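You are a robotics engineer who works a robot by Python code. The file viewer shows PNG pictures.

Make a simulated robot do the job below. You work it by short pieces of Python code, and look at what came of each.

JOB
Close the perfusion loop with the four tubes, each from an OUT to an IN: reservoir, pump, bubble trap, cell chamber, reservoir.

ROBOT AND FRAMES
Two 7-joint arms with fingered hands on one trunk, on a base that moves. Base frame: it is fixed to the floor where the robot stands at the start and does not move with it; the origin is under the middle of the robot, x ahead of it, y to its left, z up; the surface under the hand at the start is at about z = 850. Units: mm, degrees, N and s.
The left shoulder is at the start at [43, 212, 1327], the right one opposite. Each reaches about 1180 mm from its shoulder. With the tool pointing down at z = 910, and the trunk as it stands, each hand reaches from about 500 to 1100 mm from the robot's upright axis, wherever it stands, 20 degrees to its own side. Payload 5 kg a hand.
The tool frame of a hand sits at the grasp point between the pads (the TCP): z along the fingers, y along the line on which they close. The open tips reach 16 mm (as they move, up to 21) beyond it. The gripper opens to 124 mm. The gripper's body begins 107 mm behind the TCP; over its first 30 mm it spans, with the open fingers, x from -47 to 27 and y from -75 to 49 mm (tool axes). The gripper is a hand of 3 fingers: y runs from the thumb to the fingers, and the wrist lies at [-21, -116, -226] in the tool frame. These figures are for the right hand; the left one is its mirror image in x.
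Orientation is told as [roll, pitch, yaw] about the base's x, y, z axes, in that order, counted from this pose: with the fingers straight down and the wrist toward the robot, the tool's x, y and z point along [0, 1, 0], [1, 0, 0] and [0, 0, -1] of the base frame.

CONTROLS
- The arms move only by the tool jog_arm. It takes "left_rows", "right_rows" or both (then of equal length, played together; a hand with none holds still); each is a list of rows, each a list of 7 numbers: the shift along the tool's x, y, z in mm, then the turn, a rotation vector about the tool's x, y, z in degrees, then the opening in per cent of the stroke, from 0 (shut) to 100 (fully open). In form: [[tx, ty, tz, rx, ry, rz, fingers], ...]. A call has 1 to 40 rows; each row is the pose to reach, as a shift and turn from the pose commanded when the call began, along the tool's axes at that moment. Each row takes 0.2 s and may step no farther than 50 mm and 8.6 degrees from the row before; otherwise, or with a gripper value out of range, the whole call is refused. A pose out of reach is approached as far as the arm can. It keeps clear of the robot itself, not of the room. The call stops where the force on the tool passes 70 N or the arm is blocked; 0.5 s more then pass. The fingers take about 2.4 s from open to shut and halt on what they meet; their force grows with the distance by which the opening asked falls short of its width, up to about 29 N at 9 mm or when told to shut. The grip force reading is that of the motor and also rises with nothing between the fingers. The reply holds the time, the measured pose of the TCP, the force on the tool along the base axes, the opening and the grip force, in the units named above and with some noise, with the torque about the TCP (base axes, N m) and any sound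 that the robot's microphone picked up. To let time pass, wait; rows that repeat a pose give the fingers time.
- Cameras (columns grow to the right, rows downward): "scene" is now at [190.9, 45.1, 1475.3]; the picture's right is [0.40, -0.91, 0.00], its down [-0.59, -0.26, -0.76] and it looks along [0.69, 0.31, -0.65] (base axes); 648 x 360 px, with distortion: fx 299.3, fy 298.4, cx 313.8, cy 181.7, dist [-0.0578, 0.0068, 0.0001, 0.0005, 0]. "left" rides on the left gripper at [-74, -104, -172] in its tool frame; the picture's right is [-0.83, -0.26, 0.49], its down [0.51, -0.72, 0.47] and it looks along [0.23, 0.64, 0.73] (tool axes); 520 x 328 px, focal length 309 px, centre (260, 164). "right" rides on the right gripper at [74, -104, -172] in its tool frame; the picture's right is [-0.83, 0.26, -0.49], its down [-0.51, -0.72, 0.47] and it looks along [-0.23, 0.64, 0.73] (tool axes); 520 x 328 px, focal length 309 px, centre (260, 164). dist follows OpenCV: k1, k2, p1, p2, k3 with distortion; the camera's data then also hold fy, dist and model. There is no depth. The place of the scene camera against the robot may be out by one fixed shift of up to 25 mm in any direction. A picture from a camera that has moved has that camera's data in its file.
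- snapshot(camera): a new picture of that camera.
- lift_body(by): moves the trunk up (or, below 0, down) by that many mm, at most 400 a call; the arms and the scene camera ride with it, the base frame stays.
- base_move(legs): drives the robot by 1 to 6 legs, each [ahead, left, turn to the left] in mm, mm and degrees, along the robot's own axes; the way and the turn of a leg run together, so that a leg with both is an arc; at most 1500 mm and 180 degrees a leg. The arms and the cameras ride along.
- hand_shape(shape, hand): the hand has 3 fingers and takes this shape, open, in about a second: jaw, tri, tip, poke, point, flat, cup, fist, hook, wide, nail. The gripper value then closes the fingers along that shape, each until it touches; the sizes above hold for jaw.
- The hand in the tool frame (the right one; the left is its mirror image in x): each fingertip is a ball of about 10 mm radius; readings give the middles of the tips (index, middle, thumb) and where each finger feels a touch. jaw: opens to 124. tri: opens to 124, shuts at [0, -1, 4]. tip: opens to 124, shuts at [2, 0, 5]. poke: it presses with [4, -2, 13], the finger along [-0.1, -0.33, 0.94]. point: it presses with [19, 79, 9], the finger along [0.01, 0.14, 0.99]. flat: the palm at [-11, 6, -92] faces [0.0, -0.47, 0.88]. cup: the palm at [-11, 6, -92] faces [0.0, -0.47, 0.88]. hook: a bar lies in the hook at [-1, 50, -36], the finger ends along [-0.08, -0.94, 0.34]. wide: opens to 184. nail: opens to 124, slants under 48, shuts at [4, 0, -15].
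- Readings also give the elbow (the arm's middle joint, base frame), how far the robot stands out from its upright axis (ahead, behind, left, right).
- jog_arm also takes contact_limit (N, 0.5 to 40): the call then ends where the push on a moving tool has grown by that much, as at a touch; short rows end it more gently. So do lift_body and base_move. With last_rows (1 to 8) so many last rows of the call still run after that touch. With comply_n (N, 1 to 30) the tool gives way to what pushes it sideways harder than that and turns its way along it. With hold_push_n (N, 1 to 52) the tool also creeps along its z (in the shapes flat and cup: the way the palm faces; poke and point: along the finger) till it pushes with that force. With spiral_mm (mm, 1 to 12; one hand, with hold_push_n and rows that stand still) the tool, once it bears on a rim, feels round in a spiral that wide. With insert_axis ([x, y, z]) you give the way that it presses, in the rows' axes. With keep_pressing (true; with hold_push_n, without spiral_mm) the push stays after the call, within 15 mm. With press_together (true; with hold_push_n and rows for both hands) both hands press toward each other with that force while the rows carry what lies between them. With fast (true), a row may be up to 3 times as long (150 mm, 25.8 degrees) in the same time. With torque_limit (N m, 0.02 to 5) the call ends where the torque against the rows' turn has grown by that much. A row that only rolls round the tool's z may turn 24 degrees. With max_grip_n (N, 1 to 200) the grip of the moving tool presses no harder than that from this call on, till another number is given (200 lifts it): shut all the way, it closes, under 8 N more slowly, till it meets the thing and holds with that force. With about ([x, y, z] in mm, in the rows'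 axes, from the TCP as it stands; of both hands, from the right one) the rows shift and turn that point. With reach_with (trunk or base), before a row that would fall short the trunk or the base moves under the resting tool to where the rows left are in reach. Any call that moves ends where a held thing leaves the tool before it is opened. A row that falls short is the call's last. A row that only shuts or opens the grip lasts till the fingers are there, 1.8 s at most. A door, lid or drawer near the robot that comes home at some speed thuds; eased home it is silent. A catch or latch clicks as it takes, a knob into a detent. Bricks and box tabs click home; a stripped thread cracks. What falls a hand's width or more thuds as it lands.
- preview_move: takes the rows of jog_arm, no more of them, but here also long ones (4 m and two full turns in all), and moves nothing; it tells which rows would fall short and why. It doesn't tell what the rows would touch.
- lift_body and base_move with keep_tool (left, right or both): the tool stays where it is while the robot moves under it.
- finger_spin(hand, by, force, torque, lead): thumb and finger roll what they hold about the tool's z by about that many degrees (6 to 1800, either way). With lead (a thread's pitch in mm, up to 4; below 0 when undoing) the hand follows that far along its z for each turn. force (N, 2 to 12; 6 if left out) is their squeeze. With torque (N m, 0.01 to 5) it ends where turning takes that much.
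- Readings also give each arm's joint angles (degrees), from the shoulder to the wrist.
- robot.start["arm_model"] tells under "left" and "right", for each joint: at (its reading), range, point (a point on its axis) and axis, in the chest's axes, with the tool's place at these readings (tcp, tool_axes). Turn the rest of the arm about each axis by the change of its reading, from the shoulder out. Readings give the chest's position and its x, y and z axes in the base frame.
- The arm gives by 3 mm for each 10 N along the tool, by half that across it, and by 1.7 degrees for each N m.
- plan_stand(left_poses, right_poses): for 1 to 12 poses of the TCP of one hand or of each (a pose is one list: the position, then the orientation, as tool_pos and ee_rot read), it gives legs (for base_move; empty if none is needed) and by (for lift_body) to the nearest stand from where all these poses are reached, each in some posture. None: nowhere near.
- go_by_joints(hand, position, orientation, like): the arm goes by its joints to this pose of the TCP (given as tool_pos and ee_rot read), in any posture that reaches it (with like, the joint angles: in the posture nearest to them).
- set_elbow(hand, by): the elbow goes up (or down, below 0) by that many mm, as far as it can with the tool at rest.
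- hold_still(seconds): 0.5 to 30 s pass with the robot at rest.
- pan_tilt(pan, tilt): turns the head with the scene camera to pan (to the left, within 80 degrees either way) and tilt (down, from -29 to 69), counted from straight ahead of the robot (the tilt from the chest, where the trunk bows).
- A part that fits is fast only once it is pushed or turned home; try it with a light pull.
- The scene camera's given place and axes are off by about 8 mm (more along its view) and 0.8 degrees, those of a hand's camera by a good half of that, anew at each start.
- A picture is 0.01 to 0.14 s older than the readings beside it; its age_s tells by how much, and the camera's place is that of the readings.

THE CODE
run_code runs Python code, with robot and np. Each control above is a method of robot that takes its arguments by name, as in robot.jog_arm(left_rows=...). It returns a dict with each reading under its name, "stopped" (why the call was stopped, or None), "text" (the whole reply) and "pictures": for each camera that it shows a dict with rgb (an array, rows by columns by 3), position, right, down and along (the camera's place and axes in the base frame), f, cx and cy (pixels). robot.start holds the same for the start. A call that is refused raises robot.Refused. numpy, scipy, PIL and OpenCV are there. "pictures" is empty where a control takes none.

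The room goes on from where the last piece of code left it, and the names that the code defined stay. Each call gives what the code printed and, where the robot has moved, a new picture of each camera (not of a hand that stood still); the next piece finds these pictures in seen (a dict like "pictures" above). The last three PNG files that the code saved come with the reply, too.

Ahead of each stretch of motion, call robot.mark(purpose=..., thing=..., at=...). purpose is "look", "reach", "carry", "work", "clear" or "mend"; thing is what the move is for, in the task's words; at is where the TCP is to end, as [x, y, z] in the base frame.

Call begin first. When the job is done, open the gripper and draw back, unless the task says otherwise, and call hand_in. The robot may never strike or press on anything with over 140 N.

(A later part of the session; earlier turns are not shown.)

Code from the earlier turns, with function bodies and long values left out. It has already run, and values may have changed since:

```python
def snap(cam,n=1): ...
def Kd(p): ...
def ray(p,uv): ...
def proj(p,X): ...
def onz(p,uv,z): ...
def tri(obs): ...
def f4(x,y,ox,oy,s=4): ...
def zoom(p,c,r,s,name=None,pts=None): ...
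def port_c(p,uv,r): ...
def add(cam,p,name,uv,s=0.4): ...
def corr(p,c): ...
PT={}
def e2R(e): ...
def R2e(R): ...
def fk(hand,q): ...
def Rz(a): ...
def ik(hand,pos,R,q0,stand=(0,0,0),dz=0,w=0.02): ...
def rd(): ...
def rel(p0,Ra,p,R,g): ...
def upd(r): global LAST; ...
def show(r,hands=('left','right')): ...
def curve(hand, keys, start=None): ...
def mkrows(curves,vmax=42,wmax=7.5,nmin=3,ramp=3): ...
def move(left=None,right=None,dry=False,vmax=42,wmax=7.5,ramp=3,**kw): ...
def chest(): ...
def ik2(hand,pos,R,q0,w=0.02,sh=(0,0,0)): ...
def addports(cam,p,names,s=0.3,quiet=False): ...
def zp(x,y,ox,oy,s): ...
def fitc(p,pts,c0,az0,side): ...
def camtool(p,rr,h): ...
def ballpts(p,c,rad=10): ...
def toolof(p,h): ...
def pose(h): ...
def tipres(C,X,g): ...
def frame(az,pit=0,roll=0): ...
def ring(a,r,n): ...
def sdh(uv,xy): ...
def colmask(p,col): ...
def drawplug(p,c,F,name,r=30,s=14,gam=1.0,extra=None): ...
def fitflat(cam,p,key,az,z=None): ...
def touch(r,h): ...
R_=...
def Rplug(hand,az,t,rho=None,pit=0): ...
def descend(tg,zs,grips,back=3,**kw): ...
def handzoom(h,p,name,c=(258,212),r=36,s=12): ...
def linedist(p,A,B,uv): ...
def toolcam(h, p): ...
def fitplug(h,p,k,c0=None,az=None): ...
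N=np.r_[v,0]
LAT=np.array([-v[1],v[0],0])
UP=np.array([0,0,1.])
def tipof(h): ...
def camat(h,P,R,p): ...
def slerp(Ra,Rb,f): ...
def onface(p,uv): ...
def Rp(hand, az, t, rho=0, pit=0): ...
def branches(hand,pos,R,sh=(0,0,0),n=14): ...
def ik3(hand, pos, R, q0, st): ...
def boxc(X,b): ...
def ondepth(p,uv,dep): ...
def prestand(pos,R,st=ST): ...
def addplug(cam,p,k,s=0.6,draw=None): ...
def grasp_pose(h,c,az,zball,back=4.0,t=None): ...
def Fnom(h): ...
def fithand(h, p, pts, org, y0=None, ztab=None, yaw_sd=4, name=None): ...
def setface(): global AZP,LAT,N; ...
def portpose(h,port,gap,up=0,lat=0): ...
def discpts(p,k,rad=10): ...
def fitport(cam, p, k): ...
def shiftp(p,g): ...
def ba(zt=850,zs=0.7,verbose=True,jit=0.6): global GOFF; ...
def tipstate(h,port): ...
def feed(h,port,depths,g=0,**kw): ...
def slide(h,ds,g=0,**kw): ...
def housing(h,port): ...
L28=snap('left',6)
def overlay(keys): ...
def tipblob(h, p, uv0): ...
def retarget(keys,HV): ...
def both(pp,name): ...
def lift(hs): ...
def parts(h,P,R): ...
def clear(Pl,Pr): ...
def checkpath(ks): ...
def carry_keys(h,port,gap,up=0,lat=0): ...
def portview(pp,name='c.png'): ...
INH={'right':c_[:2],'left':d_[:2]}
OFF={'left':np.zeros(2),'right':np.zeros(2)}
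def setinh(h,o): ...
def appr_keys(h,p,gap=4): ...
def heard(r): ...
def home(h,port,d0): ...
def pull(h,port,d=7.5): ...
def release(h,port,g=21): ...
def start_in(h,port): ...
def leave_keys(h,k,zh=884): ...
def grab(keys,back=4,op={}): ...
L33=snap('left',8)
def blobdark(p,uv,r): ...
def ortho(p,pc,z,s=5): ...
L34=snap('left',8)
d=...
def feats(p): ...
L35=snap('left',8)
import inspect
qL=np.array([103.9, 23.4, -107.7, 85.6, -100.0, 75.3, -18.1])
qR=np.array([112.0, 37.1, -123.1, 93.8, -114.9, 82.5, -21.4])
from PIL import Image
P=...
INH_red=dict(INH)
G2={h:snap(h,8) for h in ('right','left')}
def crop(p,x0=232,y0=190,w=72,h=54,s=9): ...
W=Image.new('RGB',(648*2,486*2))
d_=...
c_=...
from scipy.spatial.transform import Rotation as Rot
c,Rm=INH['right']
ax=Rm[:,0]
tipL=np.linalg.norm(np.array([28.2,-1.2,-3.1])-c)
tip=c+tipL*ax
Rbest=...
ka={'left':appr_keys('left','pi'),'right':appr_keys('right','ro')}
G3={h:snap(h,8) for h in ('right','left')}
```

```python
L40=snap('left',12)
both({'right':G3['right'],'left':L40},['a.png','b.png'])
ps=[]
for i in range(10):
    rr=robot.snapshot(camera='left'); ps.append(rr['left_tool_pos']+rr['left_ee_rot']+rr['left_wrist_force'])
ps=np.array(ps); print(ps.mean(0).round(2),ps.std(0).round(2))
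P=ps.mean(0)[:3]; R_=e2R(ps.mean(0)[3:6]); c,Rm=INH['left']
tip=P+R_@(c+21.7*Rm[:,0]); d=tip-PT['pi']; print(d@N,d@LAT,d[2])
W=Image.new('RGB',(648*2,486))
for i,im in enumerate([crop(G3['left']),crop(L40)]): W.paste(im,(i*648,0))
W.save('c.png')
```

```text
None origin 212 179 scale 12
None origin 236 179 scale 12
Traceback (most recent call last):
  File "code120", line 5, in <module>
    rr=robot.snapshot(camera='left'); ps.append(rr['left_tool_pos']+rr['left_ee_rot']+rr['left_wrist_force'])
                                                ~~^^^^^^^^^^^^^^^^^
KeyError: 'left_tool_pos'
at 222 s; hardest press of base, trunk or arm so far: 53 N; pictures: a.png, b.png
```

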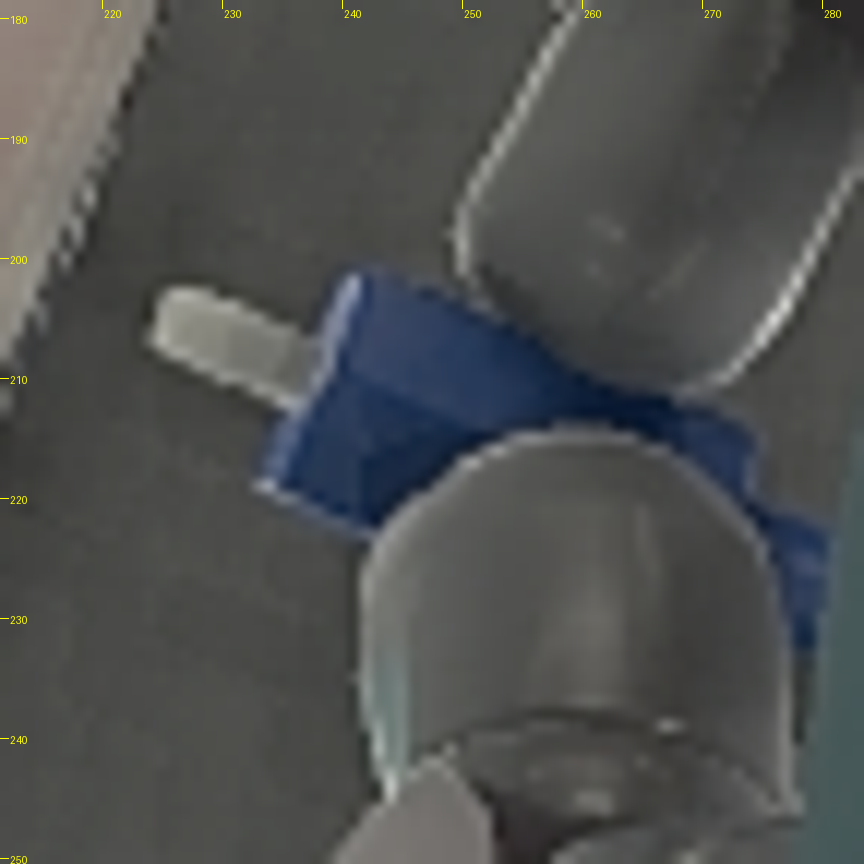

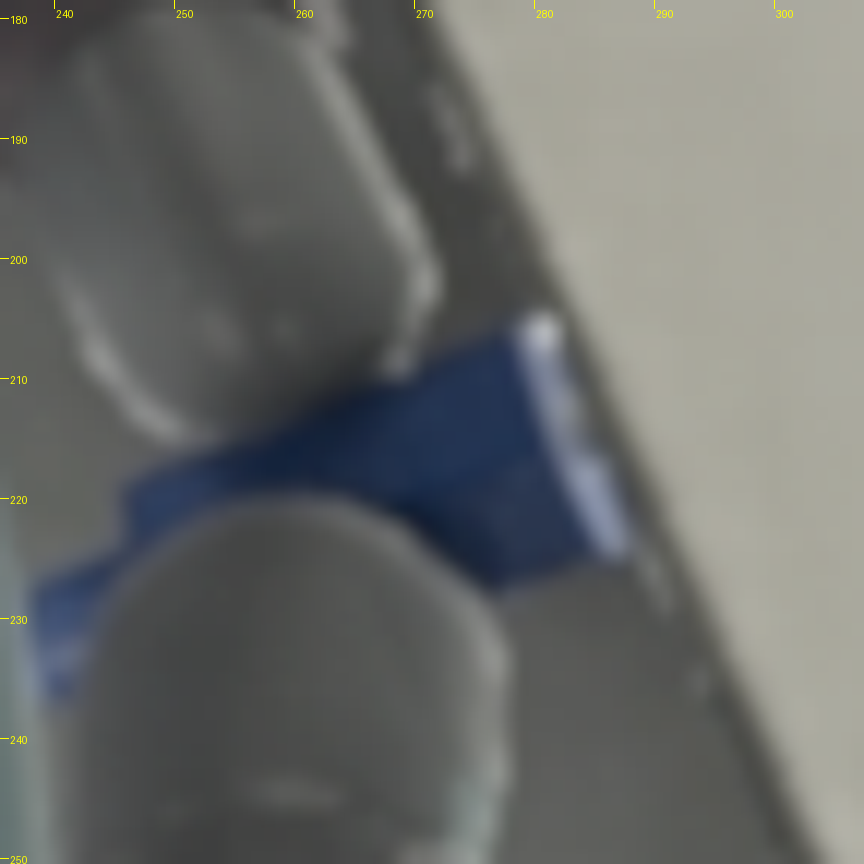

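```python
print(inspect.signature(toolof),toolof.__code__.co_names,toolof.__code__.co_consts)
def tooln(h,p):
    s=-1 if h=='left' else 1
    Ct=np.array([[s*0.83*-1*1,0,0]])
    rt=np.array([-0.83,0.26*s,-0.49*s]); dn=np.array([-0.51*s,-0.72,0.47]); al=np.array([-0.23*s,0.64,0.73])
    A=np.c_[rt,dn,al]; B=np.c_[p['right'],p['down'],p['along']]
    U,_,Vt=np.linalg.svd(B@A.T); R=U@Vt
    return np.array(p['position'])-R@np.array([74*s,-104,-172]),R
c,Rm=INH['left']
for nm,p in (('G2',G2['left']),('G3',G3['left']),('L40',L40)):
    P,R_=tooln('left',p); tip=P+R_@(c+21.7*Rm[:,0]); d=tip-PT['pi']; print(nm,P.round(1),round(d@N,1),round(d@LAT,1),round(d[2],1))
    try: print(toolof('left',p))
    except Exception as e: print(e)
c,Rm=INH_red['left']
for nm,p in (('L33',L33),('L34',L34),('L35',L35)):
    P,R_=tooln('left',p); tip=P+R_@(c+21.7*Rm[:,0]); d=tip-PT['ci']; print(nm,P.round(1),round(d@N,1),round(d@LAT,1),round(d[2],1))
W=Image.new('RGB',(648*2,486*2))
for i,im in enumerate([crop(G3['left']),crop(L40),crop(L33),crop(L28)]): W.paste(im,((i%2)*648,(i//2)*486))
W.save('c.png')
```

```text
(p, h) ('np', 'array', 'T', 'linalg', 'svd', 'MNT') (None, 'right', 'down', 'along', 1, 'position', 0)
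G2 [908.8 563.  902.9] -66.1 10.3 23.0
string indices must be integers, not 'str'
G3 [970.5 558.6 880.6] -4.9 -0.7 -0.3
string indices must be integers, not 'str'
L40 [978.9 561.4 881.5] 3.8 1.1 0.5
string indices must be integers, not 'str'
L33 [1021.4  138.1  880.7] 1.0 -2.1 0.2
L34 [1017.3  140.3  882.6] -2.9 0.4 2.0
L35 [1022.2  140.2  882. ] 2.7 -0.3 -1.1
at 222 s; hardest press of base, trunk or arm so far: 53 N; pictures: c.png
```

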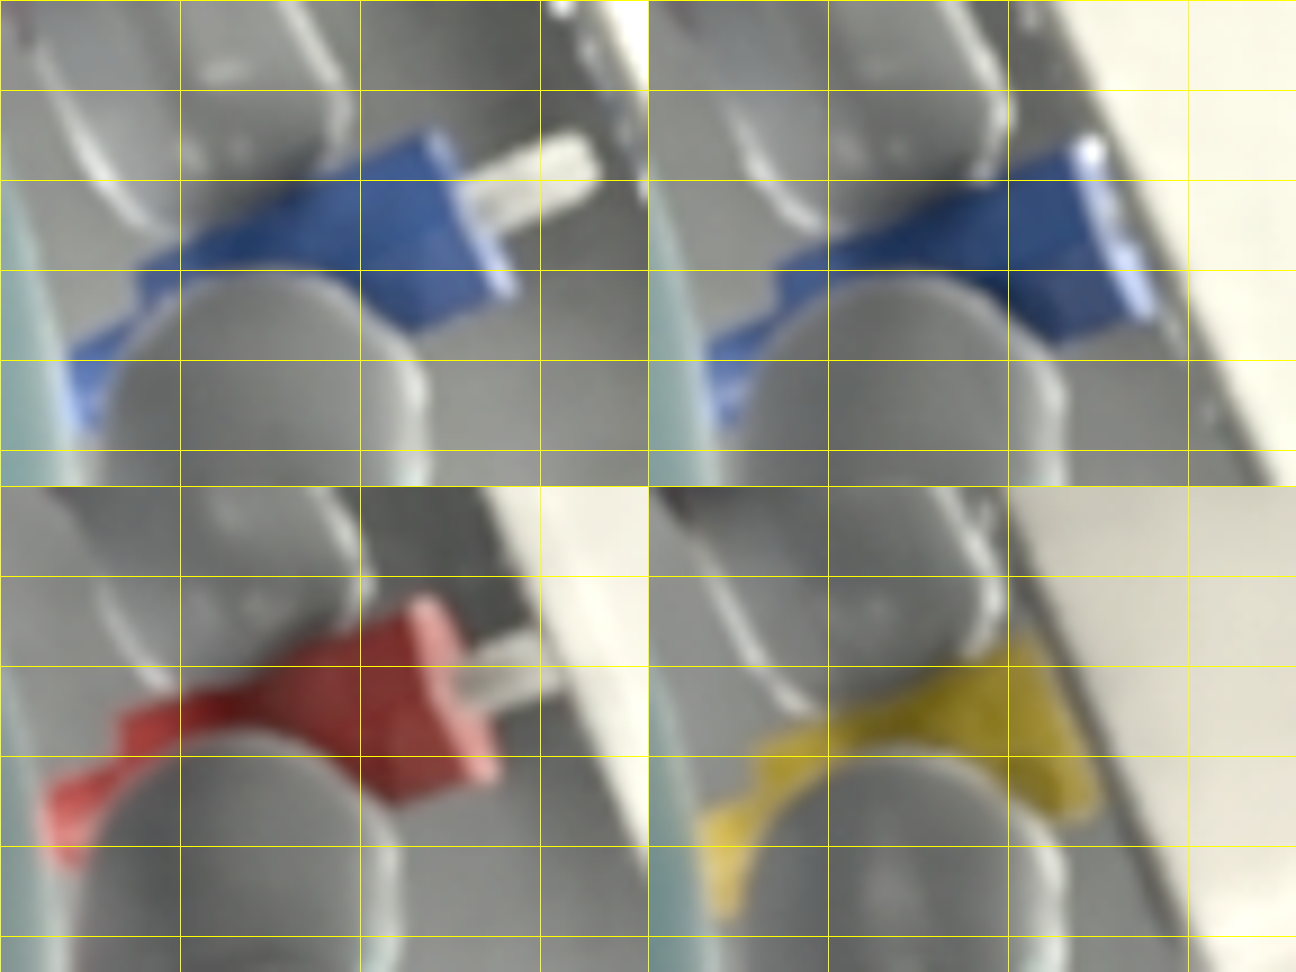

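```python
OFF['left']=np.array([-0.4,0.0])
robot.mark(purpose='work',thing='blue tube plug into pump IN',at=[float(x) for x in portpose('left','pi',-10,0,0)[0]])
r=home('left','pi',3.9); print(heard(r))
```

```text
t 224.3 stopped None
  left [986.0, 561.6, 881.1] [-10.2, 30.0, 95.3] F [-11.1, -0.3, -0.6] gap 3.3 gf 13.8 
     q [107.2, 58.3, -113.3, 87.2, -100.9, 62.8, -51.0] elb [541.1, 688.6, 1304.3] tips [[-7.2, 9.7, -13.4], [12.3, -2.7, -70.6], [-2.6, -16.3, -16.3]]
   | left_touch: [[-4.2, 2.9, -8.7], -, [-1.7, -8.9, -9.0]]
   | right_touch: [[4.3, 4.4, -10.6], -, [4.7, -8.4, -9.0]]
   | left joints allow a turn about the tool's z of: [200.0, -280.0]
   | robot x, y, heading: [282.7, 55.7, 5.8]
   | heard: snap
   | hardest press of base, trunk or arm so far: 53 N
F along,lat,up [-11.1   0.8  -0.6]
left pi tip depth,lat,up [12.3 -0.4 -0.4] axis yaw,pitch [-0.1 -0.1]
['heard: snap']
at 224 s; hardest press of base, trunk or arm so far: 53 N; pictures: scene, left
```

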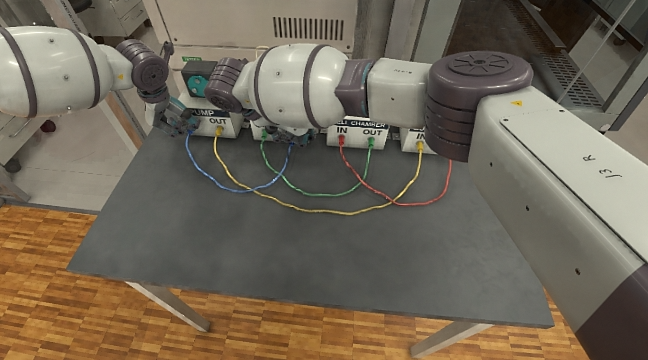

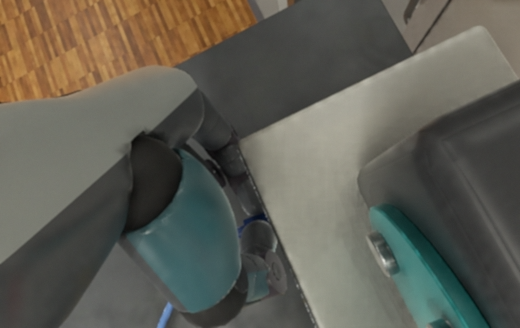

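```python
r=pull('left','pi',8.5)
```

```text
t 225.6 None F along,lat,up [3.8 0.3 0.2] gap 3.4 gf 14.2 []
left pi tip depth,lat,up [ 9.2 -0.6  0.4] axis yaw,pitch [-0.1 -0.1]
at 226 s; hardest press of base, trunk or arm so far: 53 N; pictures: scene
```

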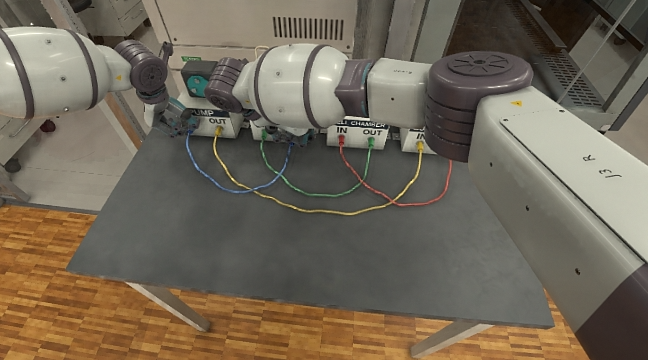

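```python
r=release('left','pi')
r=start_in('right','ro')
```

```text
released None [] 26.1 None
t 230.3 stopped stopped in row 11 (right hand): the force on the tool changed by as much as was asked; the commanded pose now lies on the row's line, as far along as the tool got
  right [1010.1, 272.1, 881.5] [11.9, 2.9, -84.6] F [-0.9, 1.7, -0.4] gap 3.9 gf 12.7 
     q [93.9, -3.2, -98.2, 65.3, -120.6, 106.8, -15.6] elb [799.5, -41.2, 1202.3] tips [[5.4, 9.8, -14.2], [-13.2, -3.8, -70.5], [4.1, -15.5, -16.8]]
   | right_touch: [[2.3, 4.7, -8.5], -, [5.3, -7.8, -7.8]]
   | right joints allow a turn about the tool's z of: [220.0, -190.0]
   | robot x, y, heading: [282.9, 55.7, 5.7]
   | hardest press of base, trunk or arm so far: 53 N
   | stopped in row 11 (right hand): the force on the tool changed by as much as was asked; the commanded pose now lies on the row's line, as far along as the tool got
F along,lat,up [-0.7  1.8 -0.4]
right ro tip depth,lat,up [4.5 0.4 1.1] axis yaw,pitch [-0.1  0.1]
a.png origin 204 174 scale 12
at 230 s; hardest press of base, trunk or arm so far: 53 N; pictures: scene, right, left, a.png
```

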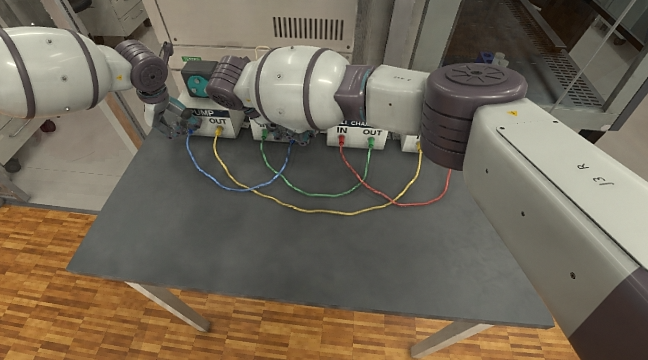

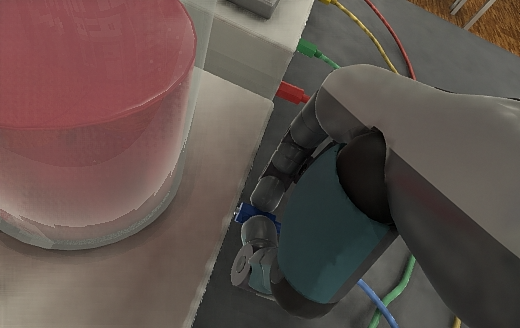

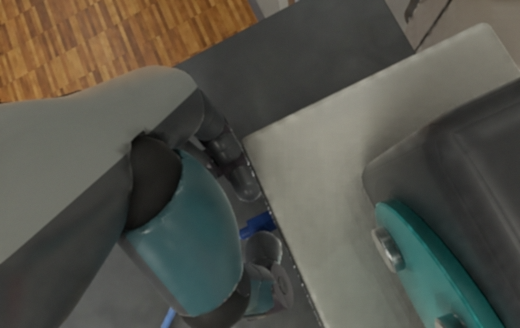

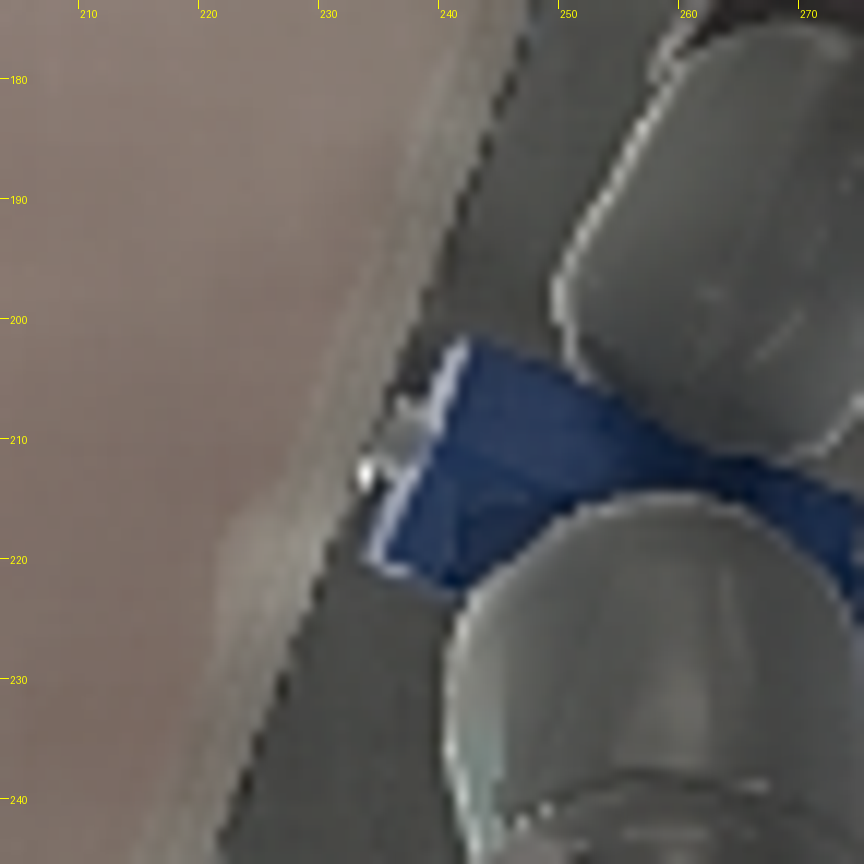

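```python
OFF['right']=np.array([0.9,0.6])
r=home('right','ro',4.5); print(heard(r))
```

```text
t 232.8 stopped None
  right [1018.5, 273.4, 881.0] [11.9, 3.2, -84.0] F [-8.2, -0.5, 1.2] gap 3.9 gf 13.7 
     q [94.1, -3.6, -98.4, 63.6, -120.8, 105.9, -17.2] elb [796.2, -33.8, 1207.4] tips [[5.6, 11.2, -13.2], [-13.2, -3.8, -70.5], [2.2, -14.7, -17.3]]
   | right_touch: [[5.4, 4.7, -9.8], -, [4.2, -7.8, -8.0]]
   | right joints allow a turn about the tool's z of: [220.0, -190.0]
   | robot x, y, heading: [282.8, 55.7, 5.7]
   | hardest press of base, trunk or arm so far: 53 N
F along,lat,up [-8.2  0.3  1.2]
right ro tip depth,lat,up [11.1  0.3 -0.2] axis yaw,pitch [ 0.3 -0. ]
[]
at 233 s; hardest press of base, trunk or arm so far: 53 N; pictures: scene, right
```

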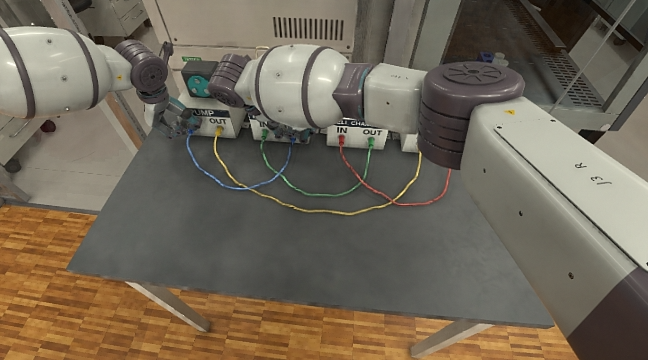

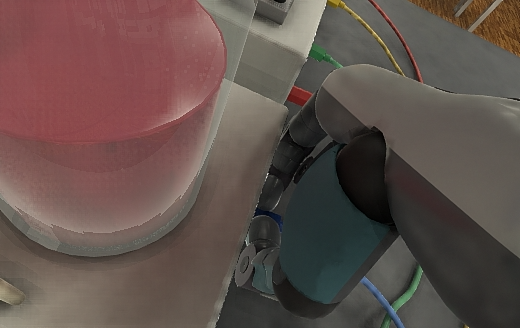

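```python
r=slide('right',[1,2,3],contact_limit=6); print(heard(r)); tipstate('right','ro')
```

```text
t 233.7 None F along,lat,up [-11.4  -0.9   0.3] gap 4.0 gf 13.4 ['heard: snap']
['heard: snap']
right ro tip depth,lat,up [13.6 -0.  -0.3] axis yaw,pitch [ 0.4 -0. ]
at 234 s; hardest press of base, trunk or arm so far: 53 N; pictures: scene
```

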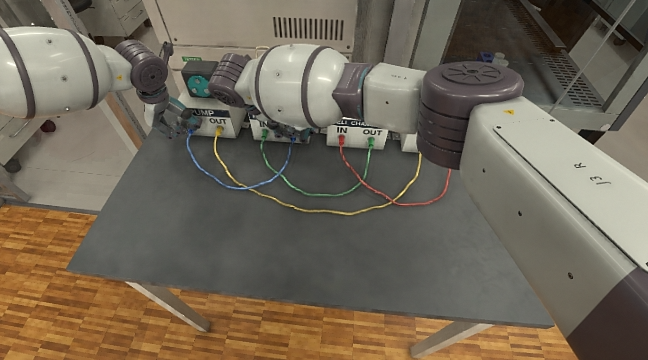

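```python
r=pull('right','ro',8.5)
```

```text
t 235.0 None F along,lat,up [4.3 1.4 0.2] gap 4.4 gf 13.4 []
right ro tip depth,lat,up [10.  -0.6 -0.4] axis yaw,pitch [ 0.5 -0. ]
at 235 s; hardest press of base, trunk or arm so far: 53 N; pictures: scene, right
```

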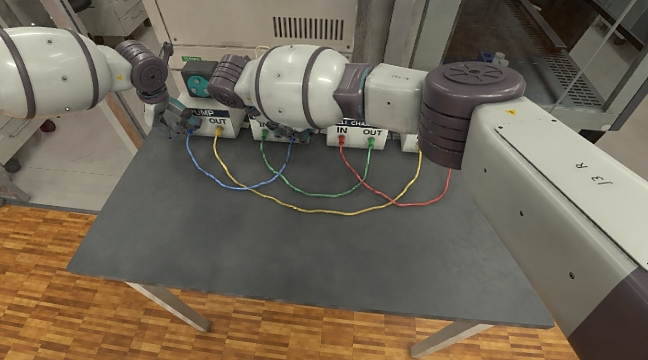

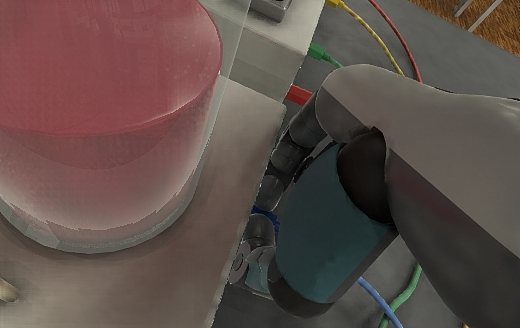

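```python
r=release('right','ro')
S=snap('scene',1)
ks={}
ends={'left':np.array([800.,600.,990.]),'right':np.array([800.,-230.,990.])}
for h in ('left','right'):
    P,R=pose(h)
    k=leave_keys(h,'bL' if h=='left' else 'bR')[0]
    Re=R if h=='right' else slerp(R,portpose('left','pi',0)[1],0.0)
    mid=k[0]-N*65+UP*35+(LAT*5 if h=='left' else -LAT*35)
    ks[h]=[k,(mid,R,35),(ends[h],Re,100)]
    q=np.array(r[h+'_joint angles']) if h+'_joint angles' in r else (qL if h=='left' else qR)
    for kk in ks[h]:
        q,e,m,el=ik2(h,kk[0],kk[1],q)
        w=kk[0]+kk[1]@np.array([-21 if h=='right' else 21,-116,-226])
        print(h,np.round(kk[0]),np.round(q),round(float(e),1),round(float(m)),'elb',np.round(el),'px tcp/wrist/elbow',[np.round(proj(S,x)) for x in (kk[0],w,el)])
checkpath(ks); move(**ks,vmax=36,wmax=7.5,dry=True)
```

```text
released None [] 24.8 None
left [968. 575. 909.] [  93.   64.  -90.   91. -108.   73.  -54.] 0.0 42 elb [ 496.  708. 1260.] px tcp/wrist/elbow [array([[179., 125.]]), array([[118.,  50.]]), array([[-311.,  160.]])]
left [903. 574. 944.] [  93.   72.  -88.  103. -108.   76.  -51.] 0.0 39 elb [ 436.  732. 1278.] px tcp/wrist/elbow [array([[162., 132.]]), array([[87., 51.]]), array([[-645.,  199.]])]
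left [800. 600. 990.] [  84.   85.  -76.  115. -107.   79.  -53.] 0.0 29 elb [ 327.  752. 1301.] px tcp/wrist/elbow [array([[119., 147.]]), array([[ 7., 58.]]), array([[-7537.,  1091.]])]
right [1000.  269.  911.] [ 108.   -5. -116.   70.  -99.   96.  -10.] 0.0 18 elb [ 810.  -24. 1310.] px tcp/wrist/elbow [array([[292., 133.]]), array([[225.,  68.]]), array([[494.,  23.]])]
right [939. 227. 946.] [ 116.   -0. -119.   87.  -93.   95.   -0.] 0.0 20 elb [ 816.  -66. 1373.] px tcp/wrist/elbow [array([[301., 143.]]), array([[228.,  72.]]), array([[571., -43.]])]
right [ 800. -230.  990.] [ 119.   65. -120.  139. -121.  104.  -11.] 0.0 5 elb [ 619. -542. 1348.] px tcp/wrist/elbow [array([[528., 222.]]), array([[566., 164.]]), array([[41521.,  3541.]])]
hand clearance, span [(73, 291), (82, 299), (91, 309), (100, 318), (110, 328), (149, 367), (245, 463), (400, 617), (613, 830)]
20 rows every row is in reach
left fingertips at the last pose, as now bent (base frame): [[799.0, 628.0, 991.0], [775.0, 622.0, 1037.0], [800.0, 588.0, 1015.0]]
right fingertips at the last pose, as now bent (base frame): [[804.0, -251.0, 1005.0], [775.0, -228.0, 1045.0], [797.0, -205.0, 1009.0]]
at 237 s; hardest press of base, trunk or arm so far: 53 N; pictures: scene, right
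```

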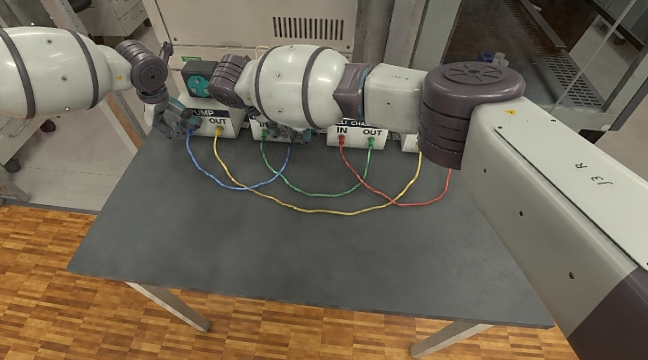

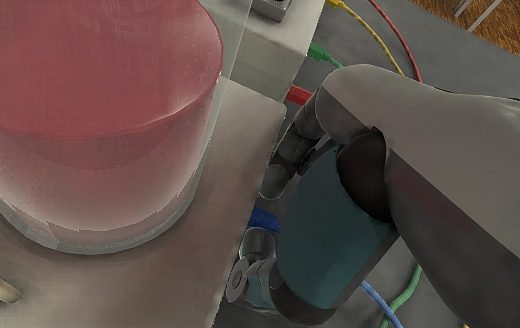

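```python
ks['left'][-1]=(np.array([840.,575.,1000.]),ks['left'][-1][1],100)
ks['right'][-1]=(np.array([860.,-190.,1000.]),ks['right'][-1][1],100)
ks['right'].insert(2,(np.array([885.,90.,985.]),ks['right'][-1][1],65))
ks['left'].insert(2,(np.array([868.,574.,974.]),ks['left'][-1][1],65))
for h in ks:
    q=qL if h=='left' else qR
    for kk in ks[h]:
        q,e,m,el=ik2(h,kk[0],kk[1],q); print(h,np.round(kk[0]),round(float(m)),np.round(el))
checkpath(ks)
robot.mark(purpose='clear',thing='hands away from the closed perfusion loop',at=[860.,-190.,1000.])
r=move(**ks,vmax=36,wmax=7.5)
SF=snap('scene',10)
a=np.array(SF['rgb']).astype(np.uint8)
Image.fromarray(a[35:235,150:500]).resize((1400,800),Image.LANCZOS).save('a.png')
```

```text
left [968. 575. 909.] 42 [ 496.  708. 1260.]
left [903. 574. 944.] 39 [ 436.  732. 1278.]
left [868. 574. 974.] 36 [ 402.  742. 1290.]
left [ 840.  575. 1000.] 31 [ 373.  748. 1299.]
right [1000.  269.  911.] 18 [ 810.  -24. 1310.]
right [939. 227. 946.] 20 [ 816.  -66. 1373.]
right [885.  90. 985.] 22 [ 811. -194. 1434.]
right [ 860. -190. 1000.] 13 [ 674. -494. 1378.]
hand clearance, span [(73, 291), (86, 304), (100, 318), (116, 334), (142, 360), (182, 400), (245, 463), (367, 584), (548, 765)]
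t 241.0 stopped None
  left [839.5, 575.5, 997.4] [-10.1, 30.0, 95.4] F [0.2, -0.2, 0.0] gap 109.6 gf 0.1 
     q [120.0, 79.3, -112.7, 112.9, -103.3, 76.2, -49.1] elb [378.7, 746.9, 1332.5] tips [[-0.1, 64.2, 6.0], [13.1, -3.5, -57.8], [0.3, -66.0, 3.7]]
  right [860.3, -187.4, 1001.8] [11.8, 3.0, -84.1] F [-0.1, -0.1, 0.5] gap 110.6 gf 0.0 
     q [130.1, 52.5, -130.0, 130.9, -112.6, 95.7, -7.8] elb [684.4, -476.7, 1415.0] tips [[-0.2, 65.8, 4.7], [-12.9, -5.7, -57.5], [-0.2, -66.1, 2.6]]
   | left joints allow a turn about the tool's z of: [80.0, -250.0]
   | right joints allow a turn about the tool's z of: [220.0, -130.0]
   | robot x, y, heading: [282.8, 55.7, 5.7]
   | hardest press of base, trunk or arm so far: 53 N
at 244 s; hardest press of base, trunk or arm so far: 53 N; pictures: scene, right, left, a.png
```

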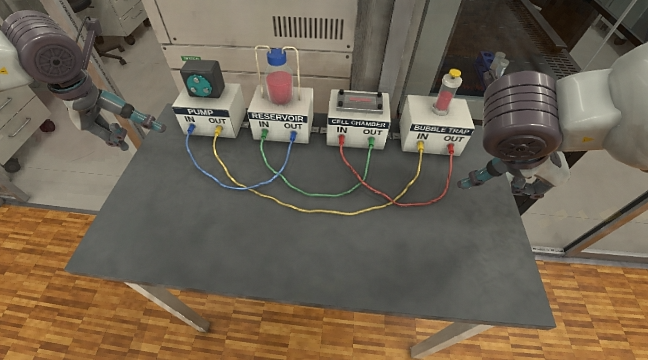

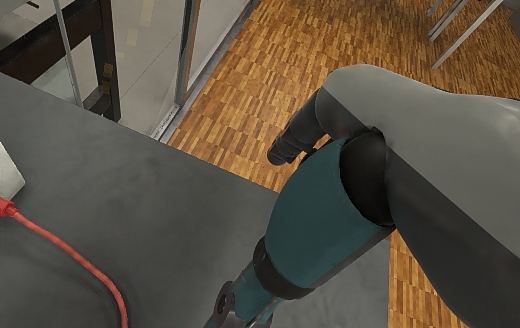

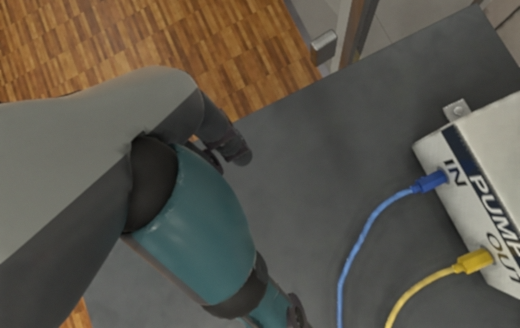

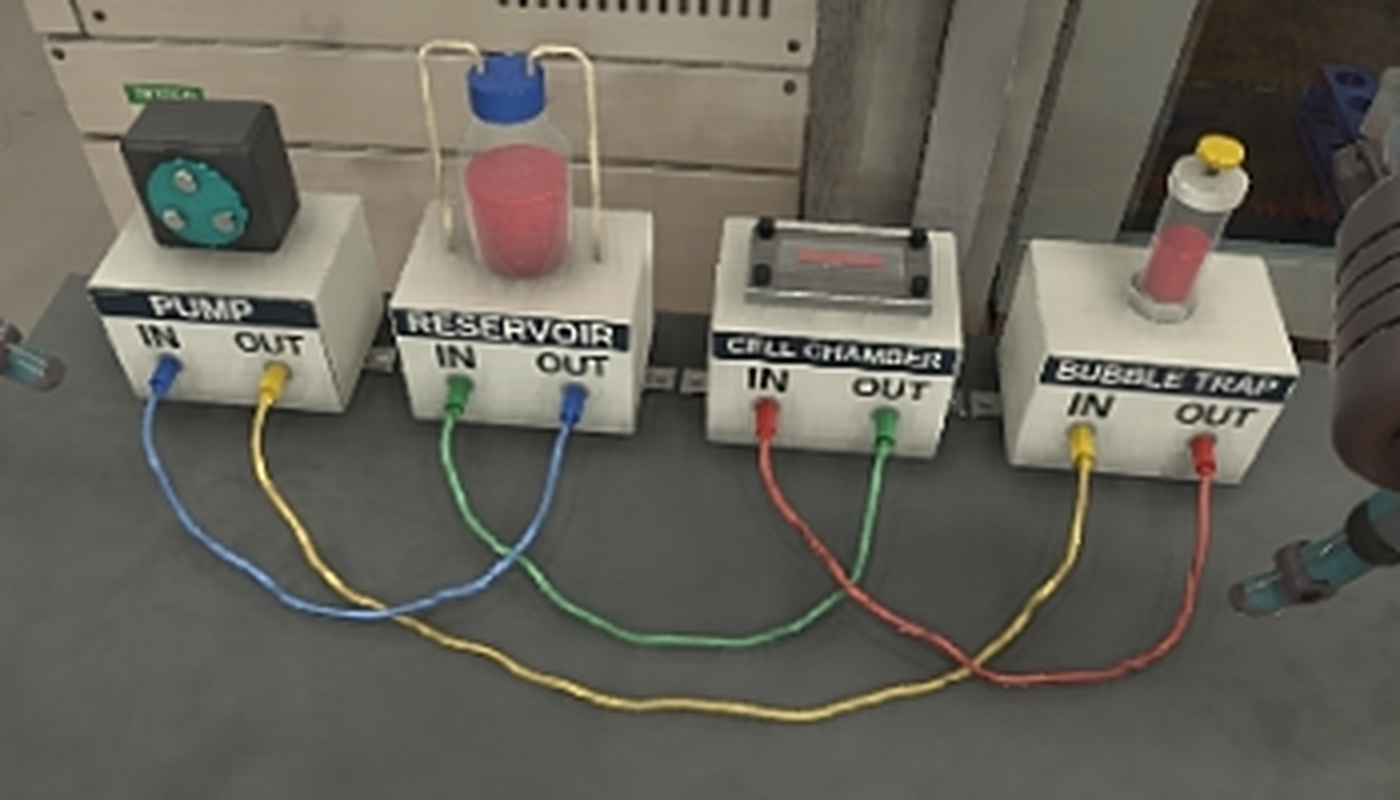

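Request:
hand_in()

```text
Handed in.
```

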